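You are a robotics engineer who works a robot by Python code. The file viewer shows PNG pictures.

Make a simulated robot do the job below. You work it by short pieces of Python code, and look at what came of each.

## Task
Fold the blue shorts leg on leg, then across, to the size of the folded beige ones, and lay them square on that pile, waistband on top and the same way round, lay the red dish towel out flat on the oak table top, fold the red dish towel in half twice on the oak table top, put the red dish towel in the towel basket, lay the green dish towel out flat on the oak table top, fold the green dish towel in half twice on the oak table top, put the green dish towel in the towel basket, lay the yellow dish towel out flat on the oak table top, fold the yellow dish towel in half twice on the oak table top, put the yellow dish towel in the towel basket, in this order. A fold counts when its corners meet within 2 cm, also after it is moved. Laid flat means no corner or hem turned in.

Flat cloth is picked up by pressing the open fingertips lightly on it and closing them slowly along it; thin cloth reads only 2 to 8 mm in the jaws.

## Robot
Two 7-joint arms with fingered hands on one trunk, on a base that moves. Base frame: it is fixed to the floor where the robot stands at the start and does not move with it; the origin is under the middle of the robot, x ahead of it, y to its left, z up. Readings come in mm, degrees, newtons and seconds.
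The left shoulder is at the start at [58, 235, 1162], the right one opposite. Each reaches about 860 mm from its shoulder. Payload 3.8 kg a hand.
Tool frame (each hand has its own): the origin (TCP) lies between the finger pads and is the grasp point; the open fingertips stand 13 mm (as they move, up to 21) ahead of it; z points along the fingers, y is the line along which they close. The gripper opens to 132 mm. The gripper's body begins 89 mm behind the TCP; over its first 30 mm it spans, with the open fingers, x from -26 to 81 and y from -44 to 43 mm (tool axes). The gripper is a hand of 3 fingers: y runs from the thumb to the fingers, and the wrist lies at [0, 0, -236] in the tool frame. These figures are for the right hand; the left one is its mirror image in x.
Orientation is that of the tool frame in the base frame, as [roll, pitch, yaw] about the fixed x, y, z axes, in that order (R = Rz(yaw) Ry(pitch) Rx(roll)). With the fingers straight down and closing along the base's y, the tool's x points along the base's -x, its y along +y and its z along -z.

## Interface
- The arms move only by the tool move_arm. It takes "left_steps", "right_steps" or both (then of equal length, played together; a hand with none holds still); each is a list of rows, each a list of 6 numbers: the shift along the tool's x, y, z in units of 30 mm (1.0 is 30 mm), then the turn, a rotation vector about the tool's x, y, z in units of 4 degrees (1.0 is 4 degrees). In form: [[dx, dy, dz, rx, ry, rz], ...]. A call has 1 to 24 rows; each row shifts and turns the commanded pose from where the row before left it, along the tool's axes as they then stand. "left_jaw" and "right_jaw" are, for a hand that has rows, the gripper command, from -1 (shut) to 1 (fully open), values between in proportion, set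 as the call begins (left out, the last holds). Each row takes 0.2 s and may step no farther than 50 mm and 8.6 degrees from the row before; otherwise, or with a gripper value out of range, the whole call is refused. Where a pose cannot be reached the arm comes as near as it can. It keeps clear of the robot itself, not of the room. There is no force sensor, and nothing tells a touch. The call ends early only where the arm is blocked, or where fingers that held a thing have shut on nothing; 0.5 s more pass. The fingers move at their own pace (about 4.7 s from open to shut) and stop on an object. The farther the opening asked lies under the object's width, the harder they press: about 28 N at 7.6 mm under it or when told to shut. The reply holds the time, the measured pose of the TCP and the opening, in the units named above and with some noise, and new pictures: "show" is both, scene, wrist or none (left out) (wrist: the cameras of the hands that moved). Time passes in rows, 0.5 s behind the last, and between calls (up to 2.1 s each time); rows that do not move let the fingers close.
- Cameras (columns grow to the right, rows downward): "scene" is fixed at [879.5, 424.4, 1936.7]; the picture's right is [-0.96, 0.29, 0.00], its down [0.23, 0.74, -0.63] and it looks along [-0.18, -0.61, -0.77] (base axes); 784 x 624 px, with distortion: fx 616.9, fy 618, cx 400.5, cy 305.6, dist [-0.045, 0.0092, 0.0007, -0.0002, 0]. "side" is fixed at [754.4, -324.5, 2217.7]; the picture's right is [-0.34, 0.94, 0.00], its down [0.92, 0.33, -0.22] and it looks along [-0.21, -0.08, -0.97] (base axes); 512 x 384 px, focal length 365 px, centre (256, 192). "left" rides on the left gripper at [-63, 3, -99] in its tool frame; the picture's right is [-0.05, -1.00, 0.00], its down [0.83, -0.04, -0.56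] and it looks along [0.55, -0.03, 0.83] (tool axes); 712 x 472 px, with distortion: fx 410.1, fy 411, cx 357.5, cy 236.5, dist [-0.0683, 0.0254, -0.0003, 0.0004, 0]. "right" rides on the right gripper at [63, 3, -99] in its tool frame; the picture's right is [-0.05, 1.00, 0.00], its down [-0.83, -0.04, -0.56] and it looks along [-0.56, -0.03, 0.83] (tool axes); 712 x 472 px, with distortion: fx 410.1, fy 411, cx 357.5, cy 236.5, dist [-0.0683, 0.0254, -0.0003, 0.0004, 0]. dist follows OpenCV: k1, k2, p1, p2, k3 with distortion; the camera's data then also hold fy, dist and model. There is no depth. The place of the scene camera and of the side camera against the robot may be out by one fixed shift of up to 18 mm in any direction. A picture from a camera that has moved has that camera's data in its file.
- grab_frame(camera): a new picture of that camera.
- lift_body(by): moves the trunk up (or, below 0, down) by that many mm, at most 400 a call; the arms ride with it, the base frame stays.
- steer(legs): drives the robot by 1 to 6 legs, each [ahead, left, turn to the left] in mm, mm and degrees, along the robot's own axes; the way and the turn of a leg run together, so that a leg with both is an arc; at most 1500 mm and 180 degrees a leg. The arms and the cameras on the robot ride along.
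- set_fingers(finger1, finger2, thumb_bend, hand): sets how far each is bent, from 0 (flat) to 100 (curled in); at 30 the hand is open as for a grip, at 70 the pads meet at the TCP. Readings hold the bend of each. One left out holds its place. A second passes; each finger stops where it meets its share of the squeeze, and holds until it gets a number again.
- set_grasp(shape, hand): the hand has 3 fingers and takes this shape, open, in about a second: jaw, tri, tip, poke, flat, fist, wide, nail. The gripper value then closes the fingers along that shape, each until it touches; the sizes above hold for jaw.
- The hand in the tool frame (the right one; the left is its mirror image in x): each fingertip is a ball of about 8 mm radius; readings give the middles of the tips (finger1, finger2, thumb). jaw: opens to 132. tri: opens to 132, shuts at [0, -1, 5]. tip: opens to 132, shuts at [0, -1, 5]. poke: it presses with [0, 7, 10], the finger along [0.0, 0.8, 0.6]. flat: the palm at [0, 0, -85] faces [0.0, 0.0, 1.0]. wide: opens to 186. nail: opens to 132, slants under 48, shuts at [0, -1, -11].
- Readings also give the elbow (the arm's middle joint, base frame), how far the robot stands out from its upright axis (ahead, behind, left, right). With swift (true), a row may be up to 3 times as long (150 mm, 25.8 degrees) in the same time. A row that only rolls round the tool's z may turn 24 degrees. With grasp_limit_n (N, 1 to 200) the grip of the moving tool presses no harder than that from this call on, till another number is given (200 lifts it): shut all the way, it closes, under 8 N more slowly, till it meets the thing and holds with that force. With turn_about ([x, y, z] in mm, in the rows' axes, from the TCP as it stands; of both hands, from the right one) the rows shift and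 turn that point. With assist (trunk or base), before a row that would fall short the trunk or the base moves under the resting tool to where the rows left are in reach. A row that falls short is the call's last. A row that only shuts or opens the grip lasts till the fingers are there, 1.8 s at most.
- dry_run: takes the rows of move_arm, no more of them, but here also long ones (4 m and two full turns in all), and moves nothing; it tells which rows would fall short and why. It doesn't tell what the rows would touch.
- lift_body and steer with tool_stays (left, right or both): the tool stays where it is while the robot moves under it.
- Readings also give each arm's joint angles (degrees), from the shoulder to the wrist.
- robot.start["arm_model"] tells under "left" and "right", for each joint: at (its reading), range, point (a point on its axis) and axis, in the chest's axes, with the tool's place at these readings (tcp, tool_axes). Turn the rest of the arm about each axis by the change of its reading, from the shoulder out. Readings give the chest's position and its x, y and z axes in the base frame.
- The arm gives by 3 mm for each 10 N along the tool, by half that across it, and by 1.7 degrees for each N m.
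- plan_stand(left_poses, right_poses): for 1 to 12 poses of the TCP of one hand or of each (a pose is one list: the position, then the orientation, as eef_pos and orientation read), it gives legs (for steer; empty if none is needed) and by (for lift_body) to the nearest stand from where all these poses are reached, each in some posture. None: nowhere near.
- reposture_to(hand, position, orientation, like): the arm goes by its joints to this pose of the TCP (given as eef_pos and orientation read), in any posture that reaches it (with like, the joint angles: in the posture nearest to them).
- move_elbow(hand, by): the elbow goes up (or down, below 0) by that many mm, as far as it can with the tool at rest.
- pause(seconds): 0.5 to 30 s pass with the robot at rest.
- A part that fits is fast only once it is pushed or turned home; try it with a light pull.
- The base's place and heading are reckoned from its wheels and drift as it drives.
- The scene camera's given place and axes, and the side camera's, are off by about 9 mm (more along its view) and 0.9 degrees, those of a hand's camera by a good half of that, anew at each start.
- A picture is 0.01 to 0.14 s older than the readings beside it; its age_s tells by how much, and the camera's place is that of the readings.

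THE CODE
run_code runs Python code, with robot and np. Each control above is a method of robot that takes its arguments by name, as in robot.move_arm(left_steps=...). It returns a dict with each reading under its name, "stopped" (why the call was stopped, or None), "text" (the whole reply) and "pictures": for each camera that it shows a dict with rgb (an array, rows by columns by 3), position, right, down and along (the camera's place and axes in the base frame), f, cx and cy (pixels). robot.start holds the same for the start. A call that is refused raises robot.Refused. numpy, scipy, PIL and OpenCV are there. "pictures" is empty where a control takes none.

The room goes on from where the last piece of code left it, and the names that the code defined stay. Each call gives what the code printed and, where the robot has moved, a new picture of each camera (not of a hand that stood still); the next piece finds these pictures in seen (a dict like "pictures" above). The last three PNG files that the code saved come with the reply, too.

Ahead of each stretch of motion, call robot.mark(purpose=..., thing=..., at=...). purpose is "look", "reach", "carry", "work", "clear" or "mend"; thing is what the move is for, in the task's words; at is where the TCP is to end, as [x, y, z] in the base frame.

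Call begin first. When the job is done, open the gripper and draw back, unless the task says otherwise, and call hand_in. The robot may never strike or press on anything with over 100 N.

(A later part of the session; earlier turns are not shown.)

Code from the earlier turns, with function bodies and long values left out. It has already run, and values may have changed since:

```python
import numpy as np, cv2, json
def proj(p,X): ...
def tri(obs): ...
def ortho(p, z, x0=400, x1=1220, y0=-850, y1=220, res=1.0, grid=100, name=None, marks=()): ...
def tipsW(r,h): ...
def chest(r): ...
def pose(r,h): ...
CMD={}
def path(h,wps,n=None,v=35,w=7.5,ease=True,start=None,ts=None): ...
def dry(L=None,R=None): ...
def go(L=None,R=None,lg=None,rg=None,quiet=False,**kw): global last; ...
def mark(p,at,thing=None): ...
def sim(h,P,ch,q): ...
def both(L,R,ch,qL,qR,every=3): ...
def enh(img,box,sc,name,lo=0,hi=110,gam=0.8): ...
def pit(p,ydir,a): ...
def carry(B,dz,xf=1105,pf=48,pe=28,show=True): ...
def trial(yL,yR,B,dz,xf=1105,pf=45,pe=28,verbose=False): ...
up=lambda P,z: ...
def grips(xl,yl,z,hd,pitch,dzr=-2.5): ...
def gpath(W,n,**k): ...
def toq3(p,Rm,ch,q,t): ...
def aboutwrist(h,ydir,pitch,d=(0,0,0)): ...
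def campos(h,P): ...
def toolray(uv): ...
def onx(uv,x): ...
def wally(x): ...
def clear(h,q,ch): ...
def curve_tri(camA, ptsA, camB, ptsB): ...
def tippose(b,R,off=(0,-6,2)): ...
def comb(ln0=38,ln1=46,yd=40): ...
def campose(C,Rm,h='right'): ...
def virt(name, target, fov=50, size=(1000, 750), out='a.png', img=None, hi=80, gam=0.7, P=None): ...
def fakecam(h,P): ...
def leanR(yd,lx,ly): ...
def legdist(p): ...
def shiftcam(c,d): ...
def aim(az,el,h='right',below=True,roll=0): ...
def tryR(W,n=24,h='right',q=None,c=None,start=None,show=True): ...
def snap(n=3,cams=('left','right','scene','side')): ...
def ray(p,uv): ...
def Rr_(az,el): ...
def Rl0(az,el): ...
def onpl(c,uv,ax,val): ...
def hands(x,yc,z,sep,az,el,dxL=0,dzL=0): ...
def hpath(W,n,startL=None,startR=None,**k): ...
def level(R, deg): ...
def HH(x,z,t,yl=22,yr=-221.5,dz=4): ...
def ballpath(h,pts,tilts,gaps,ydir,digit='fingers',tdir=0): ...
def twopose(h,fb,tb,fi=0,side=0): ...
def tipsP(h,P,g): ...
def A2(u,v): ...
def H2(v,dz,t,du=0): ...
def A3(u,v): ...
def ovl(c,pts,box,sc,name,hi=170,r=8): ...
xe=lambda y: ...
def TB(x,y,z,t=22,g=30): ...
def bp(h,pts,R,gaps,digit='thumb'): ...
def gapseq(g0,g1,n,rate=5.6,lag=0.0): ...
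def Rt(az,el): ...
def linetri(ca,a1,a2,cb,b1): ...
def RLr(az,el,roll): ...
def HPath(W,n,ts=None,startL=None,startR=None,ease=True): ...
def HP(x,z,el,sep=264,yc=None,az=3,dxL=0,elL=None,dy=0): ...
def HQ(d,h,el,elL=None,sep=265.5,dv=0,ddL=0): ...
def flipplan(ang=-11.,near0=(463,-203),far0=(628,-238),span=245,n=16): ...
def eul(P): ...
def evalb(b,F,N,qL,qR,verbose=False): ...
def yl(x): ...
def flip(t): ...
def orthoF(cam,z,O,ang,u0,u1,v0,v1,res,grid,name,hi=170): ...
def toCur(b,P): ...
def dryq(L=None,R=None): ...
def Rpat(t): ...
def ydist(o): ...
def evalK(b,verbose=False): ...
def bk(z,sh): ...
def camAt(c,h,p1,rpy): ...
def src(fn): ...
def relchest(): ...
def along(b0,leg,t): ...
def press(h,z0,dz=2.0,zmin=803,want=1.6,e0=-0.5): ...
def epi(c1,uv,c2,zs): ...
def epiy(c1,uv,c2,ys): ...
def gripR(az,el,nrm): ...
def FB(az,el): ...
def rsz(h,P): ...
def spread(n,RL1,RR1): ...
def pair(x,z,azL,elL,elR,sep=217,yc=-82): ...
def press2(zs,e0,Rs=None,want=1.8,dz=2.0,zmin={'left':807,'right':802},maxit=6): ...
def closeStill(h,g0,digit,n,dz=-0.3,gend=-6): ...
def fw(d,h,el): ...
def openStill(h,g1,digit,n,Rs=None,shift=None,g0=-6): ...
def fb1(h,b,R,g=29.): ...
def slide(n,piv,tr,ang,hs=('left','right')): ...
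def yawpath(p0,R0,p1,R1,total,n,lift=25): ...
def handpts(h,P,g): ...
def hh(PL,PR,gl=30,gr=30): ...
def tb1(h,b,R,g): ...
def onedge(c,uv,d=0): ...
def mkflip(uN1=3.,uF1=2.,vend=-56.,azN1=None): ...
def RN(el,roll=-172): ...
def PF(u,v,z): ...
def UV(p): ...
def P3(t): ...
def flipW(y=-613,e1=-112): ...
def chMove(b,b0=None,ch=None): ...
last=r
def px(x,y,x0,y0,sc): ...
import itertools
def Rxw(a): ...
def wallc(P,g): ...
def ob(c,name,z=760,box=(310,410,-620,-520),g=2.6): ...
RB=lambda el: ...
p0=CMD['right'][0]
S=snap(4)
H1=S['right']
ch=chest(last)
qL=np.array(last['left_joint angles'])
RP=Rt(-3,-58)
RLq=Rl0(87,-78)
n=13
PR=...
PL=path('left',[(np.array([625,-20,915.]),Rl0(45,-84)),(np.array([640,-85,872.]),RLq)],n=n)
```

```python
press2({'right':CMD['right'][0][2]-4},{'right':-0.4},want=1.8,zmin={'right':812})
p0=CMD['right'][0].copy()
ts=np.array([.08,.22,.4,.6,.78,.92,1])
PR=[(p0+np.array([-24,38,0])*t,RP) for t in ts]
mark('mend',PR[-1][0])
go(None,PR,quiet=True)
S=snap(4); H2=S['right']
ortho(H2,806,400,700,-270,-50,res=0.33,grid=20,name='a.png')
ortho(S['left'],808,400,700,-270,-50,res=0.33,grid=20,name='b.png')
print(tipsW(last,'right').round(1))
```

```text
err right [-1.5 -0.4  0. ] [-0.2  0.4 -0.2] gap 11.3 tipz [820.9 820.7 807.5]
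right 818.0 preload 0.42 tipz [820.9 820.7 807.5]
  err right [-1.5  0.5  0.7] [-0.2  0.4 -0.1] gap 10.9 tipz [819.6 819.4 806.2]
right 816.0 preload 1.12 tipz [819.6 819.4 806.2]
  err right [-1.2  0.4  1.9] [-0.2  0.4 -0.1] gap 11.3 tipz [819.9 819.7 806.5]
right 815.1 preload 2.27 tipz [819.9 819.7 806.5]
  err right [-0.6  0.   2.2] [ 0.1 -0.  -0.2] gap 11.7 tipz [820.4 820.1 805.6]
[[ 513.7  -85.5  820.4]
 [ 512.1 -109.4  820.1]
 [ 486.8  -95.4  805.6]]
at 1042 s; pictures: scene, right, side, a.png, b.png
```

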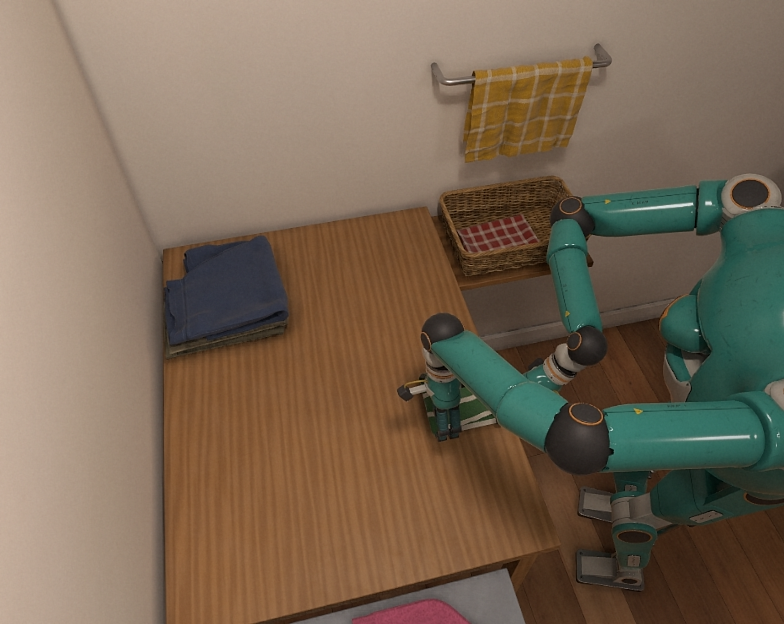

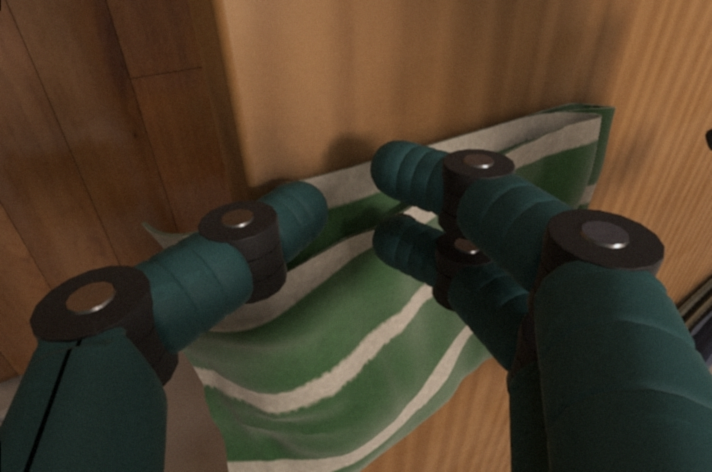

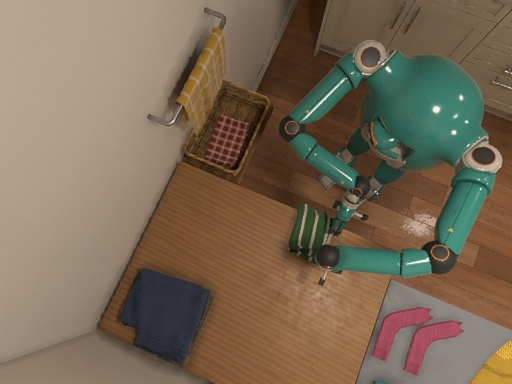

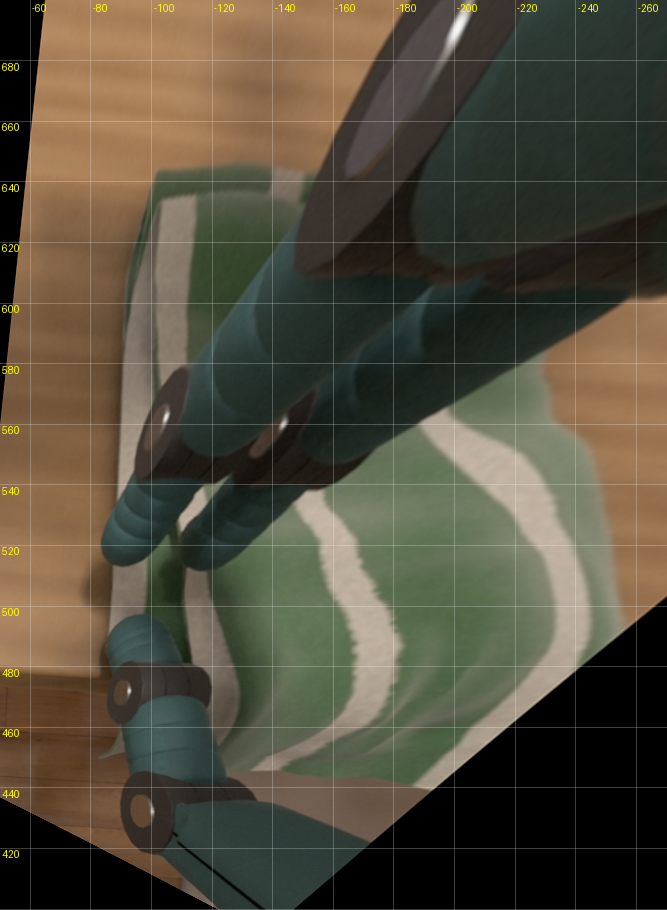

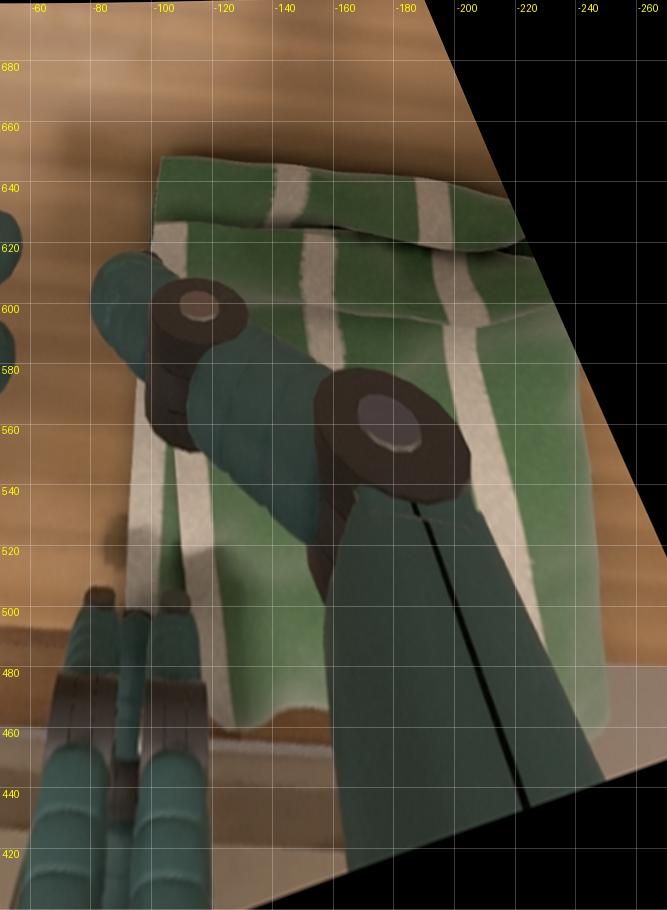

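```python
pl=tb1('left',[589,-124,817],RLq,14)
PL=path('left',[(pl[0]+np.array([14,5,28]),RLq),(pl[0]+np.array([1,0,8]),RLq),pl],n=7)
print(hh(PL,[CMD['right']]*7,14,12))
mark('mend',pl[0])
go(PL,None,quiet=True)
e0=pose(last,'left')[0][2]-CMD['left'][0][2]
press2({'left':CMD['left'][0][2]-3},{'left':e0},want=1.0,zmin={'left':815})
print(tipsW(last,'left').round(1))
```

```text
[76, 64, 52, 42, 33, 30, 26]
  err left [-0.1  0.  -0.1] [-0.2  0.  -0.1] gap 14.4 tipz [822.7 823.1 817.2]
  err left [-0.2 -0.1  0.8] [-0.3  0.  -0.1] gap 14.4 tipz [820.5 821.  815.1]
left 821.7 preload 0.9 tipz [820.5 821.  815.1]
[[ 602.5  -95.1  820.5]
 [ 578.1  -93.6  821. ]
 [ 589.  -125.4  815.1]]
at 1044 s; pictures: scene, left, side
```

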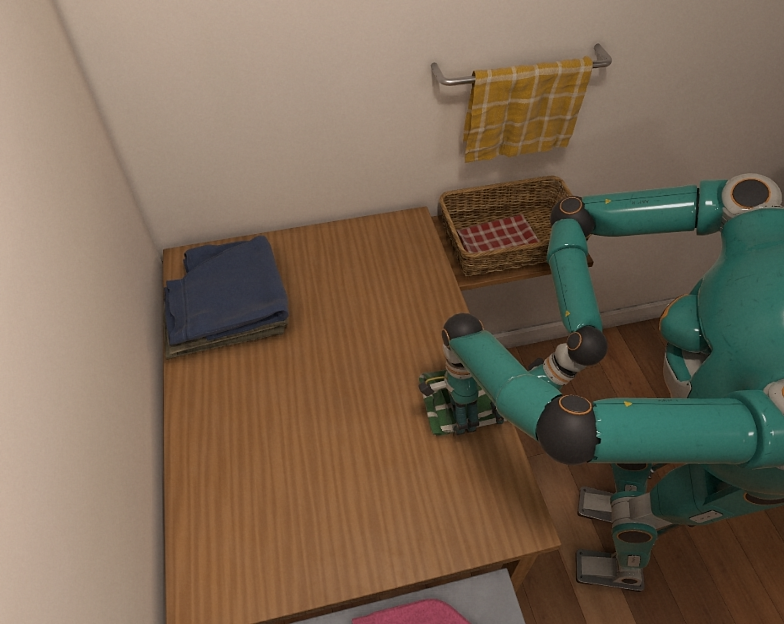

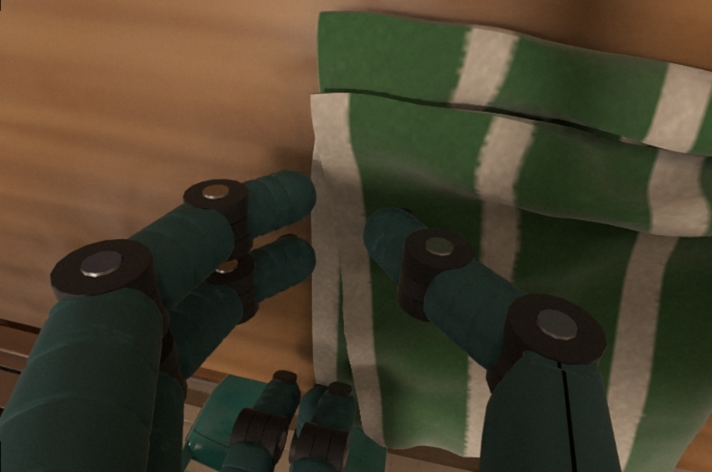

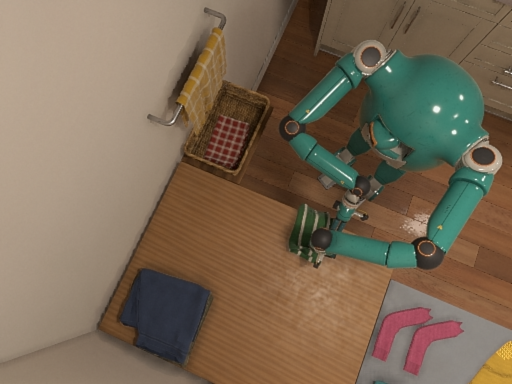

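```python
p0=CMD['left'][0]+np.array([0,0,-0.2])
PL=[(p0+np.array([22,3,0])*t,RLq) for t in (0.08,0.25,0.45,0.65,0.85,1.0)]
mark('mend',PL[-1][0])
go(PL,None,quiet=True)
S=snap(4); H3=S['right']
ortho(H3,806,400,700,-270,-50,res=0.33,grid=20,name='a.png')
ortho(S['left'],808,400,700,-270,-50,res=0.33,grid=20,name='b.png')
enh(H3['rgb'],(60,120,460,472),2.2,'c.png',hi=150)
print(tipsW(last,'right').round(1),tipsW(last,'left').round(1))
```

```text
err left [-0.9 -0.3  0.8] [-0.3  0.1 -0.1] gap 14.4 tipz [820.3 820.8 814.9]
[[ 513.2  -85.3  820.7]
 [ 511.6 -109.3  820.3]
 [ 486.3  -95.3  805.9]] [[ 623.8  -92.3  820.3]
 [ 599.4  -90.8  820.8]
 [ 610.3 -122.6  814.9]]
at 1046 s; pictures: scene, left, side, a.png, b.png, c.png
```

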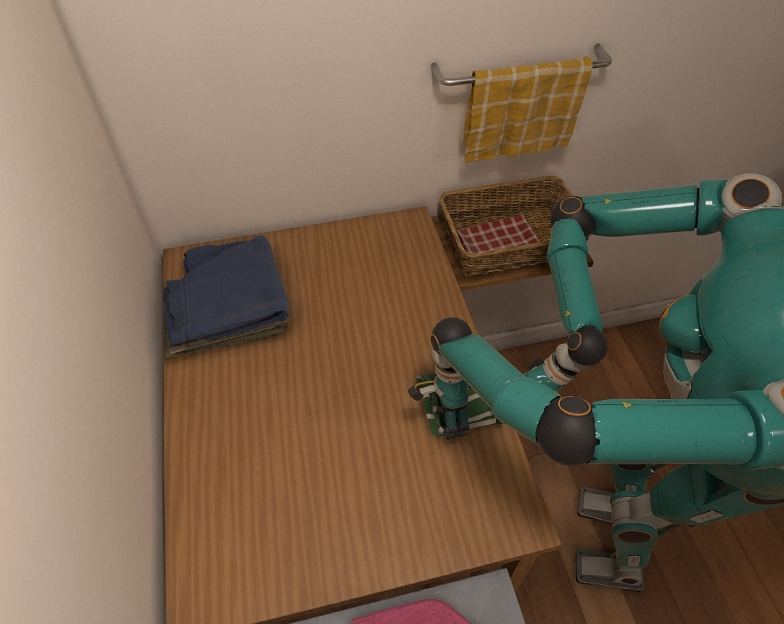

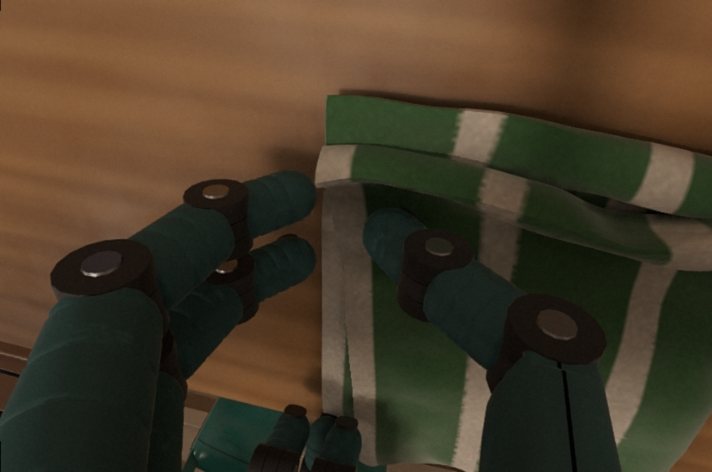

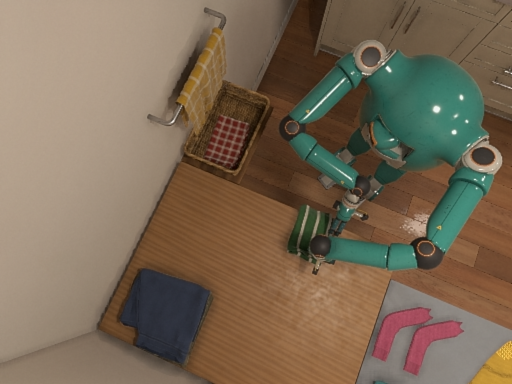

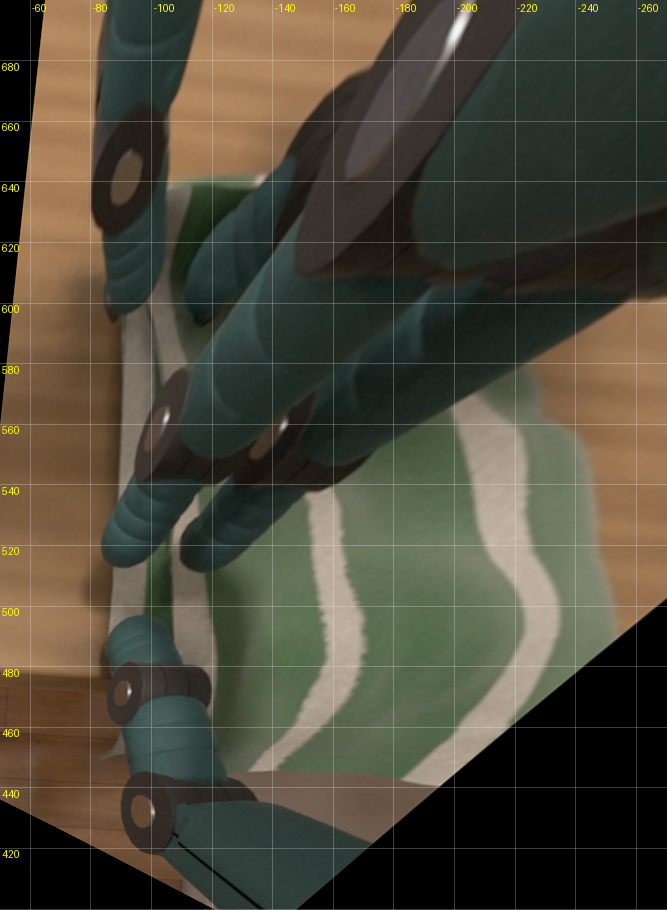

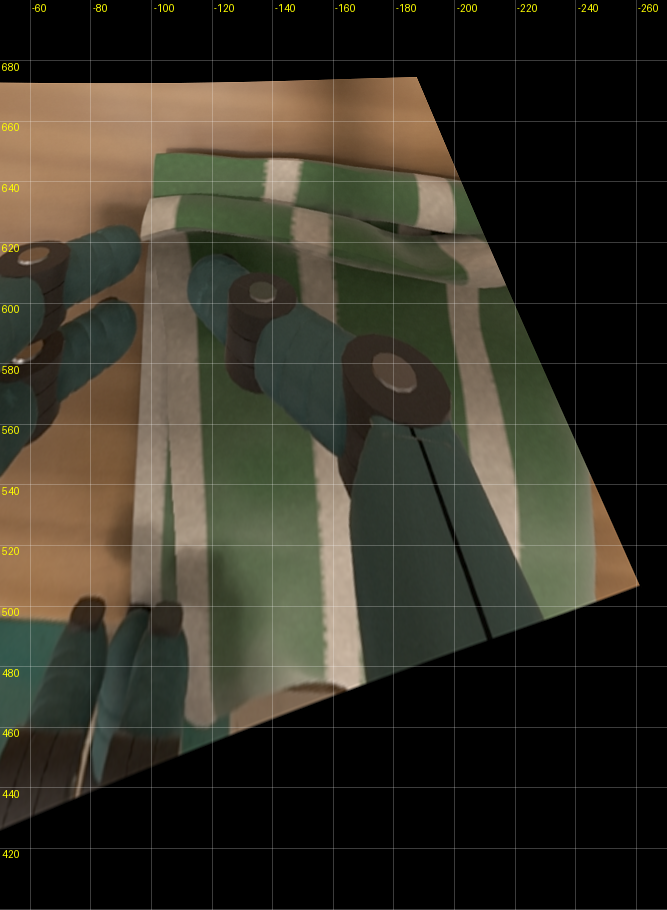

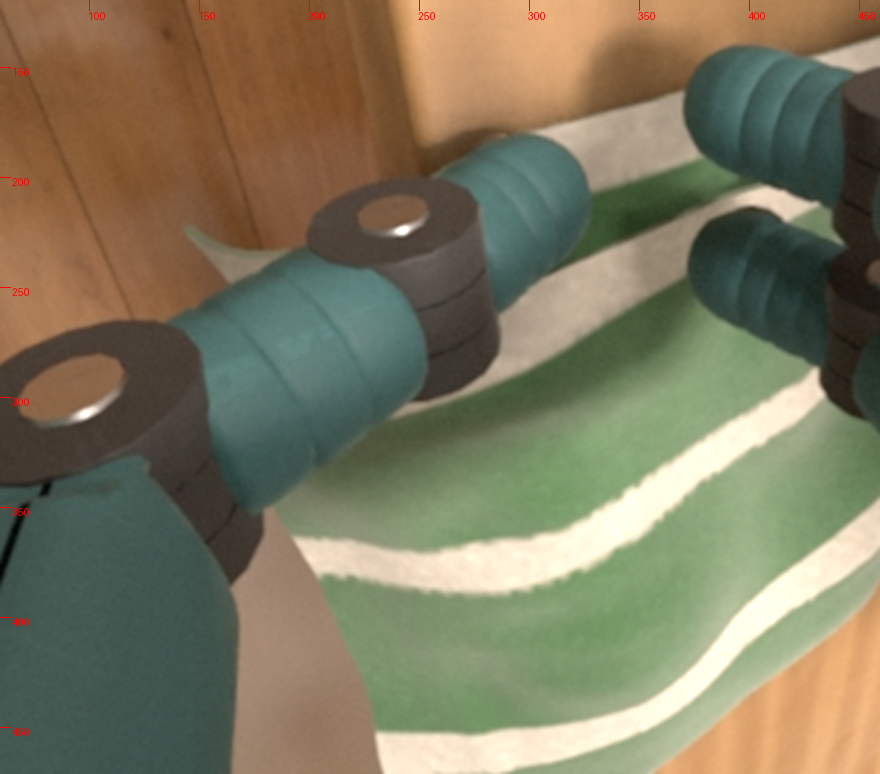

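```python
p0=CMD['left'][0].copy()
PL=[(p0+np.array([7,1,0])*t,RLq) for t in (0.3,0.7,1.0)]
pr0=CMD['right'][0].copy()
RV=Rt(-3,-45)
PRm=path('right',[(pr0+np.array([-1,2,12]),RP),(pr0+np.array([-22,-4,30]),Rt(-3,-53)),(np.array([415,-122,835.]),RV)],n=8)
PR=[CMD['right']]*4+PRm; PL=PL+[PL[-1]]*9
mark('mend',PR[-1][0])
if dry(PL,PR):
    go(PL,PR,rg=63,quiet=True) if False else go(PL,PR,quiet=True)
    S=snap(4); H4=S['right']
    ortho(H4,800,400,700,-270,-50,res=0.33,grid=20,name='a.png')
    enh(H4['rgb'],(200,40,560,400),2.4,'c.png',hi=150)
```

```text
every row is in reach
  err left [-0.3 -0.3  1. ] [-0.3  0.  -0.1] gap 15.6 tipz [820.5 821.  815.1]
  err right [-2.   0.7  0.6] [0.2 0.2 0.2] gap 12.1 tipz [842.  841.5 821.3]
at 1050 s; pictures: scene, right, left, side, a.png, c.png
```

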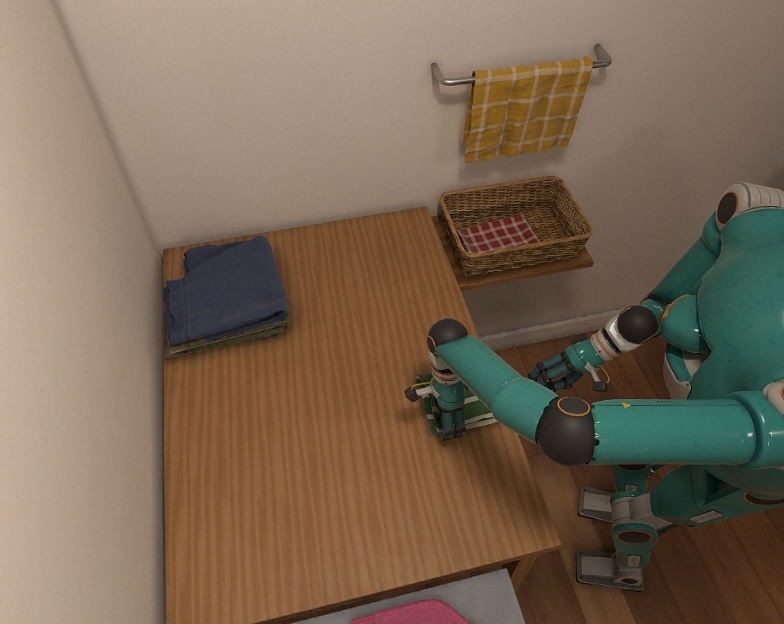

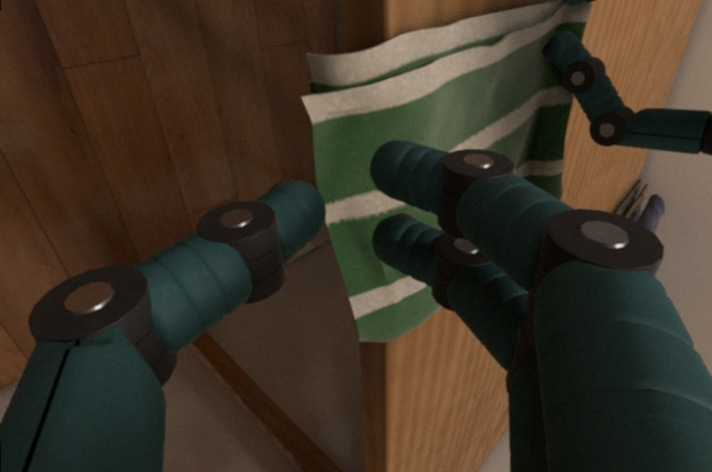

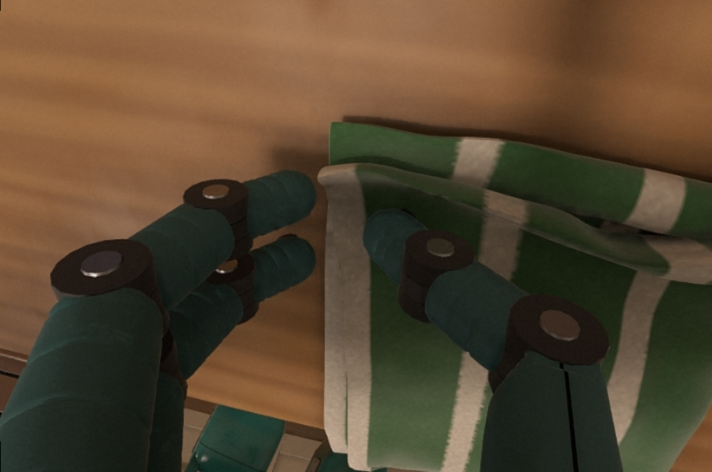

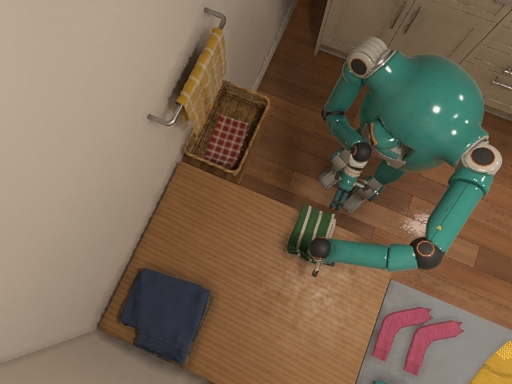

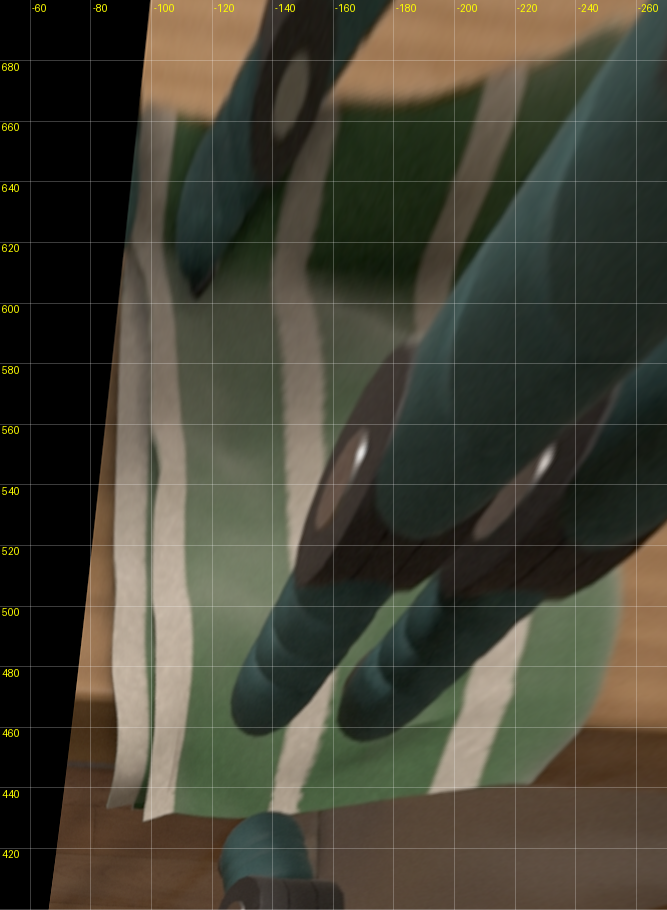

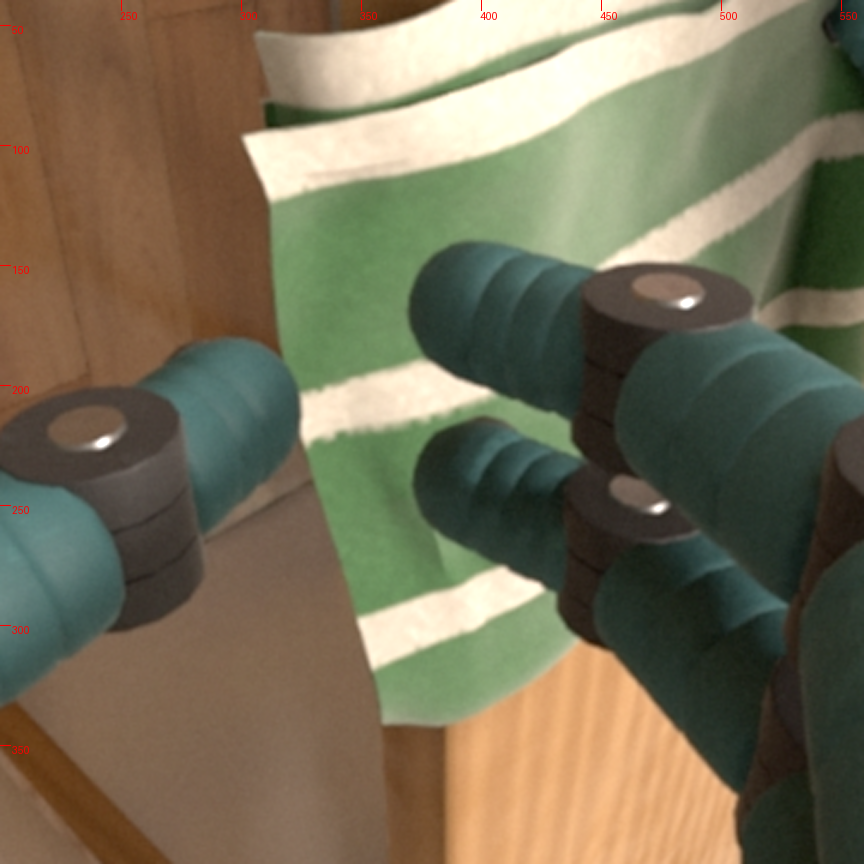

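```python
RS=Rt(-3,-20); g=48
W=[fb1('right',[432,-140,826],Rt(-3,-28),g),fb1('right',[455,-148,818],RS,g),fb1('right',[489,-149,816],RS,g)]
PR=path('right',W,n=11,ts=np.cumsum([5,2.5,2.5]))
print([tipsP('right',P,min(g,12+5.6*(i+1)))[[2,0]][:,[0,2]].round().tolist() for i,P in enumerate(PR)],hh([CMD['left']]*11,PR,14,g))
o=sim('right',PR,chest(last),np.array(last['right_joint angles'])); print(o[-1][0],o[-1][1].round(),o[-1][2].round())
if dry(None,PR):
    mark('reach',PR[-1][0])
    go(None,PR,rg=g,quiet=True)
    S=snap(4); H5=S['right']
    enh(H5['rgb'],(100,0,600,472),1.9,'c.png',hi=150)
    print(tipsW(last,'right').round(1),H5['position'].round())
```

```text
[[[406.0, 815.0], [430.0, 839.0]], [[404.0, 804.0], [430.0, 834.0]], [[403.0, 794.0], [431.0, 830.0]], [[402.0, 784.0], [431.0, 826.0]], [[402.0, 775.0], [431.0, 824.0]], [[405.0, 767.0], [433.0, 822.0]], [[417.0, 760.0], [443.0, 819.0]], [[433.0, 757.0], [456.0, 817.0]], [[445.0, 756.0], [468.0, 816.0]], [[459.0, 755.0], [482.0, 816.0]], [[467.0, 755.0], [490.0, 815.0]]] [116, 121, 127, 132, 136, 139, 134, 125, 115, 103, 97]
0.17191869170579466 [ 20.  14. -48. 114. -31. -46.  44.] [ -12. -270.  821.]
every row is in reach
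  err right [-1.6 -0.3 -0.1] [-0.1  0.1 -0.2] gap 47.2 tipz [814.9 815.4 754.2]
[[ 488.6 -137.2  814.9]
 [ 487.4 -161.3  815.4]
 [ 464.8 -148.2  754.2]] [387. -85. 826.]
at 1053 s; pictures: scene, right, side, c.png
```

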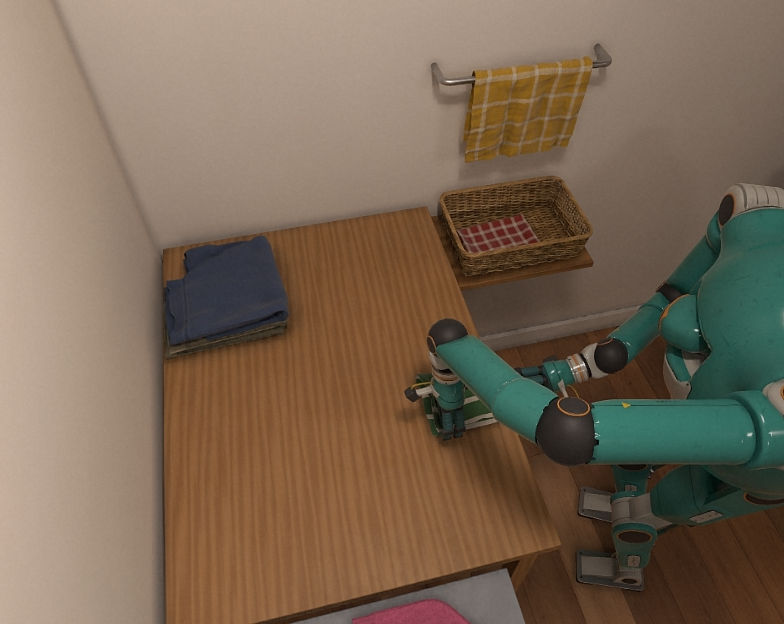

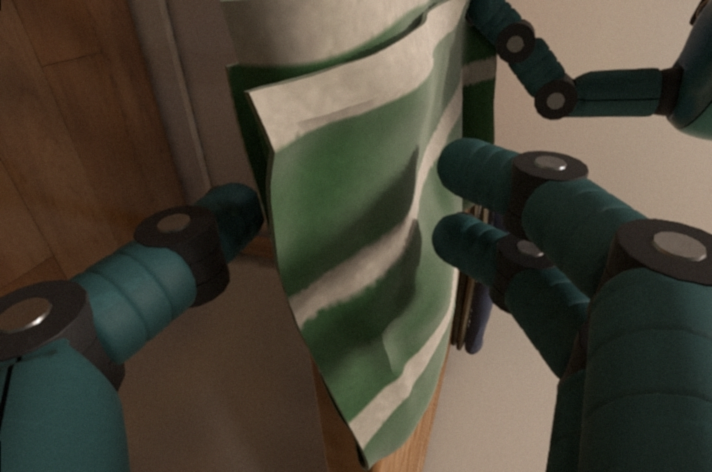

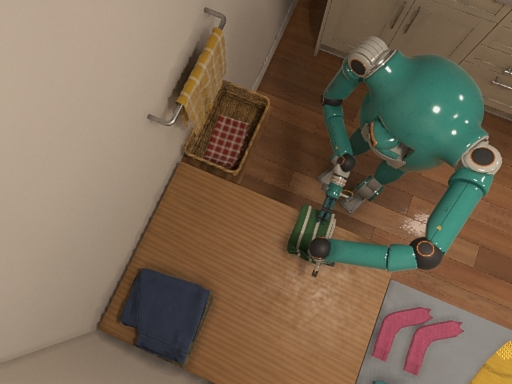

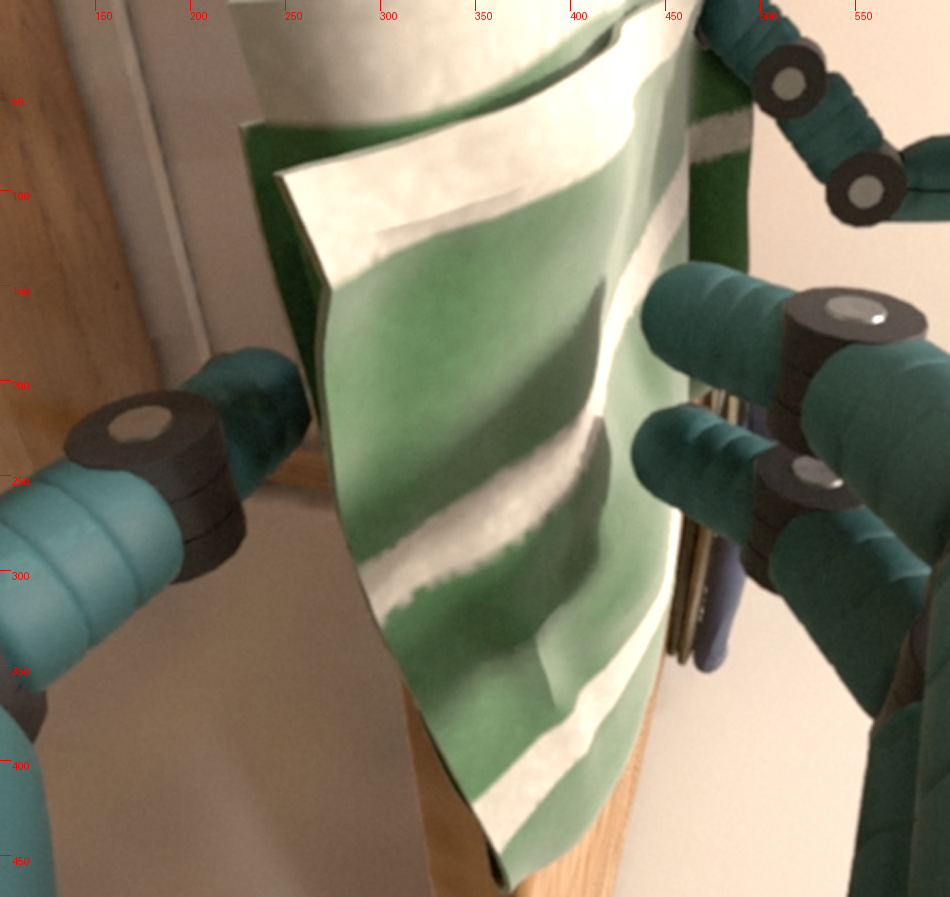

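```python
def cor(c1,c2,d):
    K={}
    for k,(a,b) in d.items():
        X,e=tri([(c1,a),(c2,b)]); K[k]=X; print(k,X.round(1),np.round(e,2))
    for a,b in itertools.combinations(K,2): print(a,b,np.linalg.norm(K[a]-K[b]).round(1),end='; ')
    print(); return K
K=cor(H4,H5,{'C':((302,97),(246,91)),'D':((306,53),(221,1)),'B':((309,82),(227,66))})
PR=[fb1('right',b,RS,g) for b in ([491,-149,811],[491.5,-149,808.0],[491.5,-147.5,807.6],[491.5,-144.5,807.6],[491.5,-141,807.6])]
mark('mend',PR[-1][0])
go(None,PR,quiet=True)
S=snap(4); H6=S['right']
enh(H6['rgb'],(100,0,600,472),1.9,'c.png',hi=150)
print(tipsW(last,'right').round(1),H6['position'].round())
for k in K: print(k,np.round(proj(H6,K[k][None])))
```

```text
C [ 438.  -102.   788.2] [0.4 0.4]
D [451.3 -91.3 776.6] [0.9 0.9]
B [ 452.3 -102.3  774.3] [0.6 0.6]
C D 20.7; C B 19.9; D B 11.3; 
  err right [-1.6 -0.2  0.1] [-0.2  0.2 -0.2] gap 47.2 tipz [806.7 807.1 746. ]
[[ 491.1 -129.   806.7]
 [ 489.9 -153.2  807.1]
 [ 467.2 -140.2  746. ]] [390. -77. 818.]
C [[294. 152.]]
D [[261.  51.]]
B [[265. 113.]]
at 1054 s; pictures: scene, right, side, c.png
```

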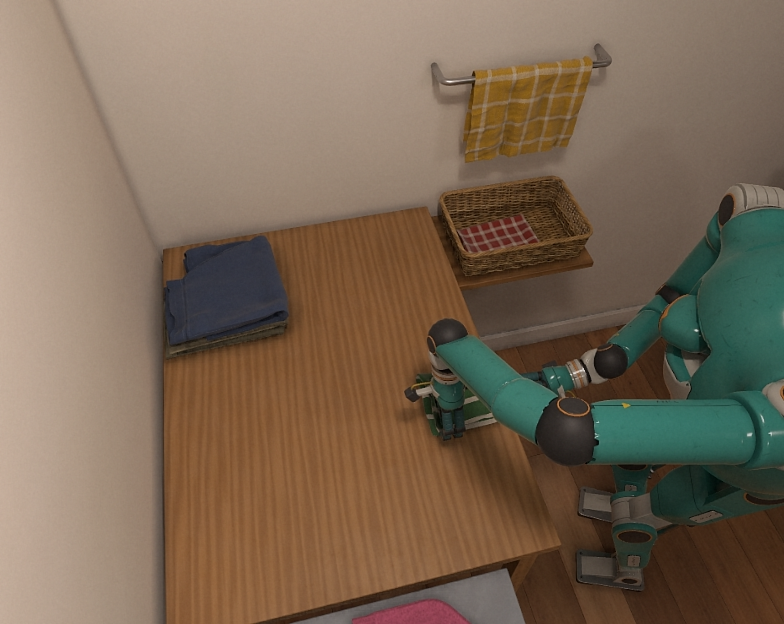

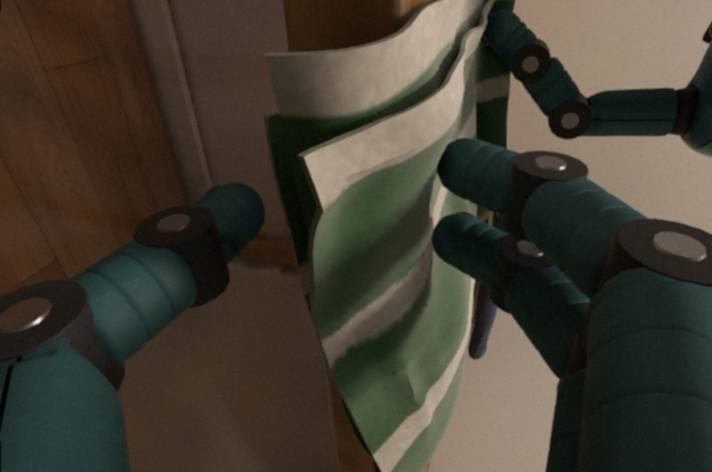

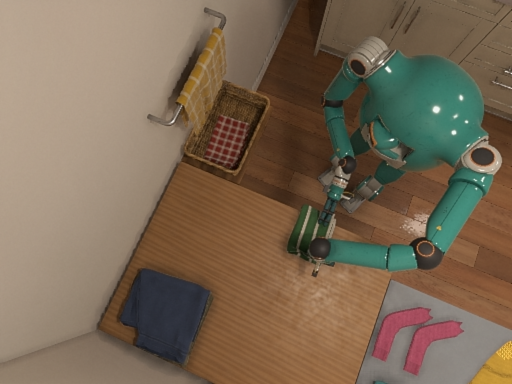

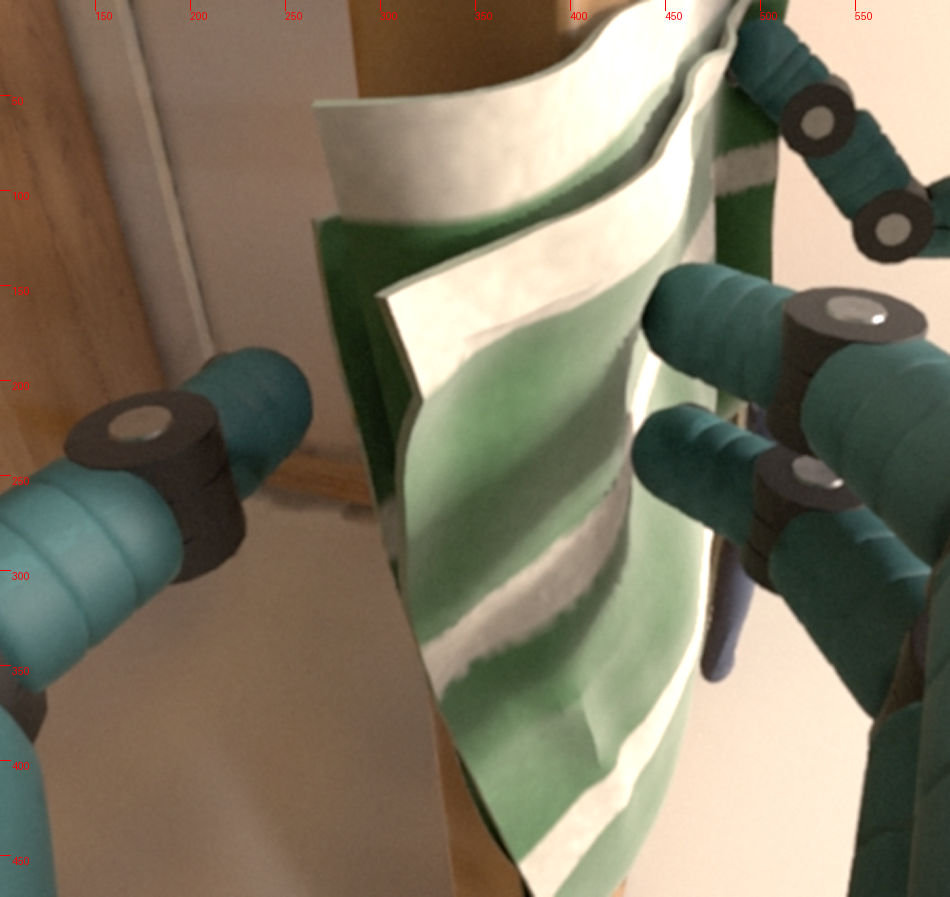

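```python
PR=[fb1('right',b,RS,g) for b in ([492,-141,806.2],[492.5,-139,806.0],[493,-136,806.0],[493.5,-133,806.0])]
go(None,PR,quiet=True)
S=snap(4); H7=S['right']
enh(H7['rgb'],(100,0,600,472),1.9,'c.png',hi=150)
print(tipsW(last,'right').round(1),H7['position'].round())
for k in K: print(k,np.round(proj(H7,K[k][None])))
```

```text
err right [-0.9 -0.3  0.3] [-0.2  0.2 -0.2] gap 47.2 tipz [805.3 805.7 744.6]
[[ 493.8 -121.1  805.3]
 [ 492.6 -145.3  805.7]
 [ 469.9 -132.3  744.6]] [392. -69. 816.]
C [[302. 208.]]
D [[269. 104.]]
B [[272. 159.]]
at 1056 s; pictures: scene, right, side, c.png
```

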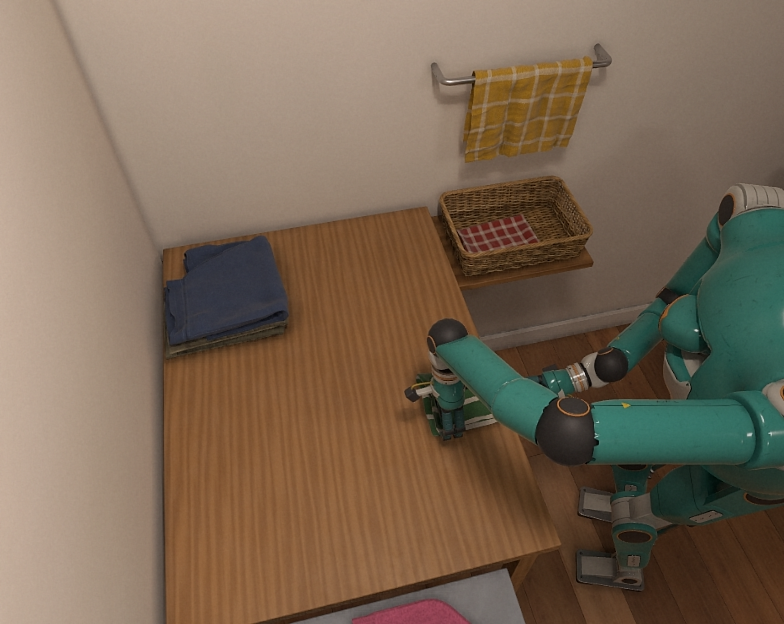

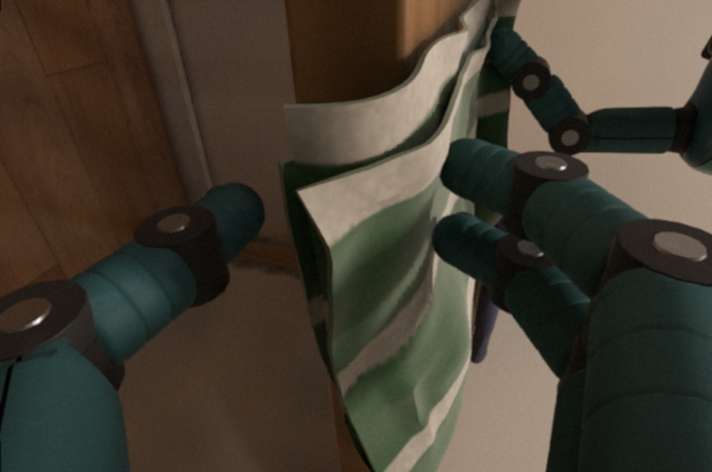

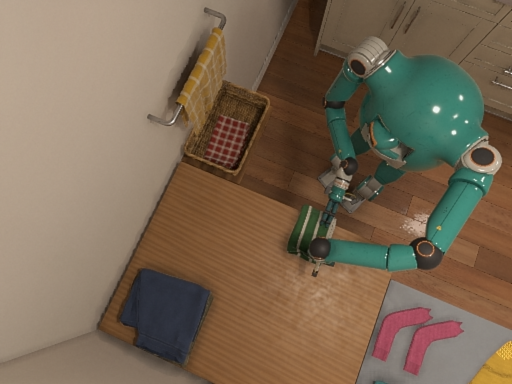

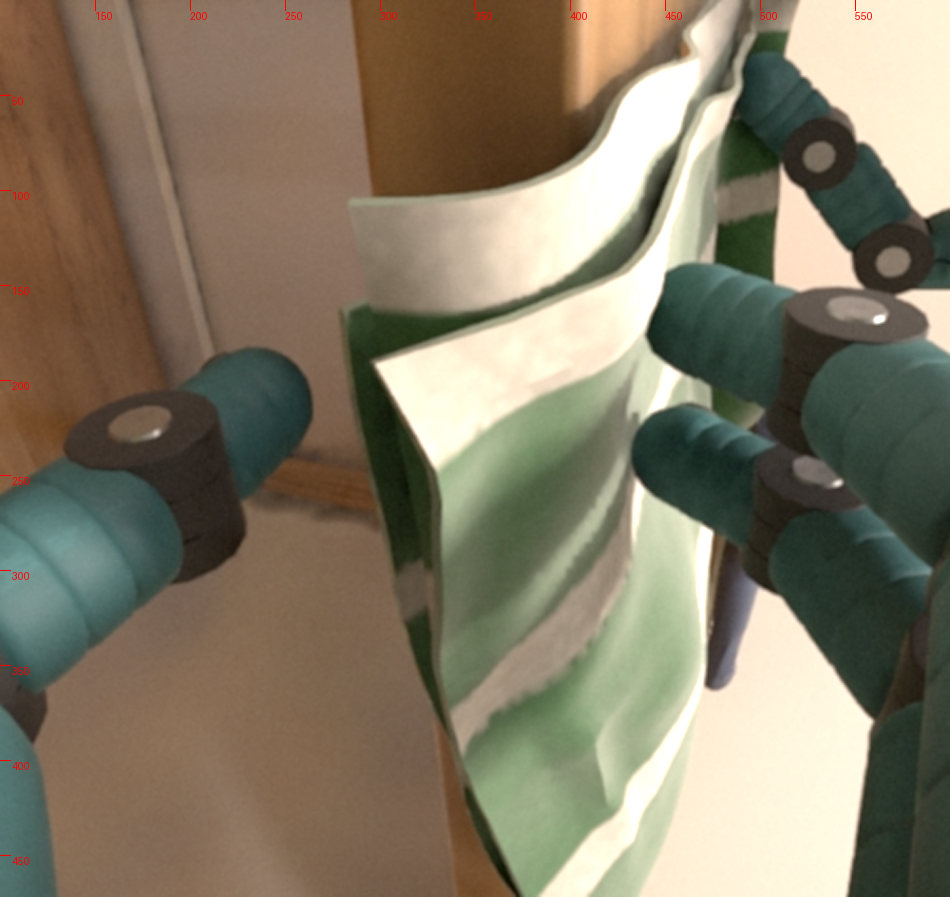

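```python
PR=[fb1('right',b,RS,g) for b in ([494,-131,805.7],[495,-128,805.7],[496,-125,805.7])]
go(None,PR,quiet=True)
S=snap(4); H8=S['right']
enh(H8['rgb'],(100,0,600,472),1.9,'c.png',hi=150)
ortho(S['left'],806,400,700,-270,-50,res=0.33,grid=20,name='b.png')
print(tipsW(last,'right').round(1),H8['position'].round())
for k in K: print(k,np.round(proj(H8,K[k][None])))
```

```text
err right [-1.4 -0.2  0.1] [-0.2  0.1 -0.2] gap 47.6 tipz [804.8 805.3 744.1]
[[ 495.8 -113.   804.8]
 [ 494.6 -137.2  805.3]
 [ 472.  -124.2  744.1]] [395. -61. 816.]
C [[307. 258.]]
D [[274. 153.]]
B [[277. 201.]]
at 1057 s; pictures: scene, right, side, c.png, b.png
```

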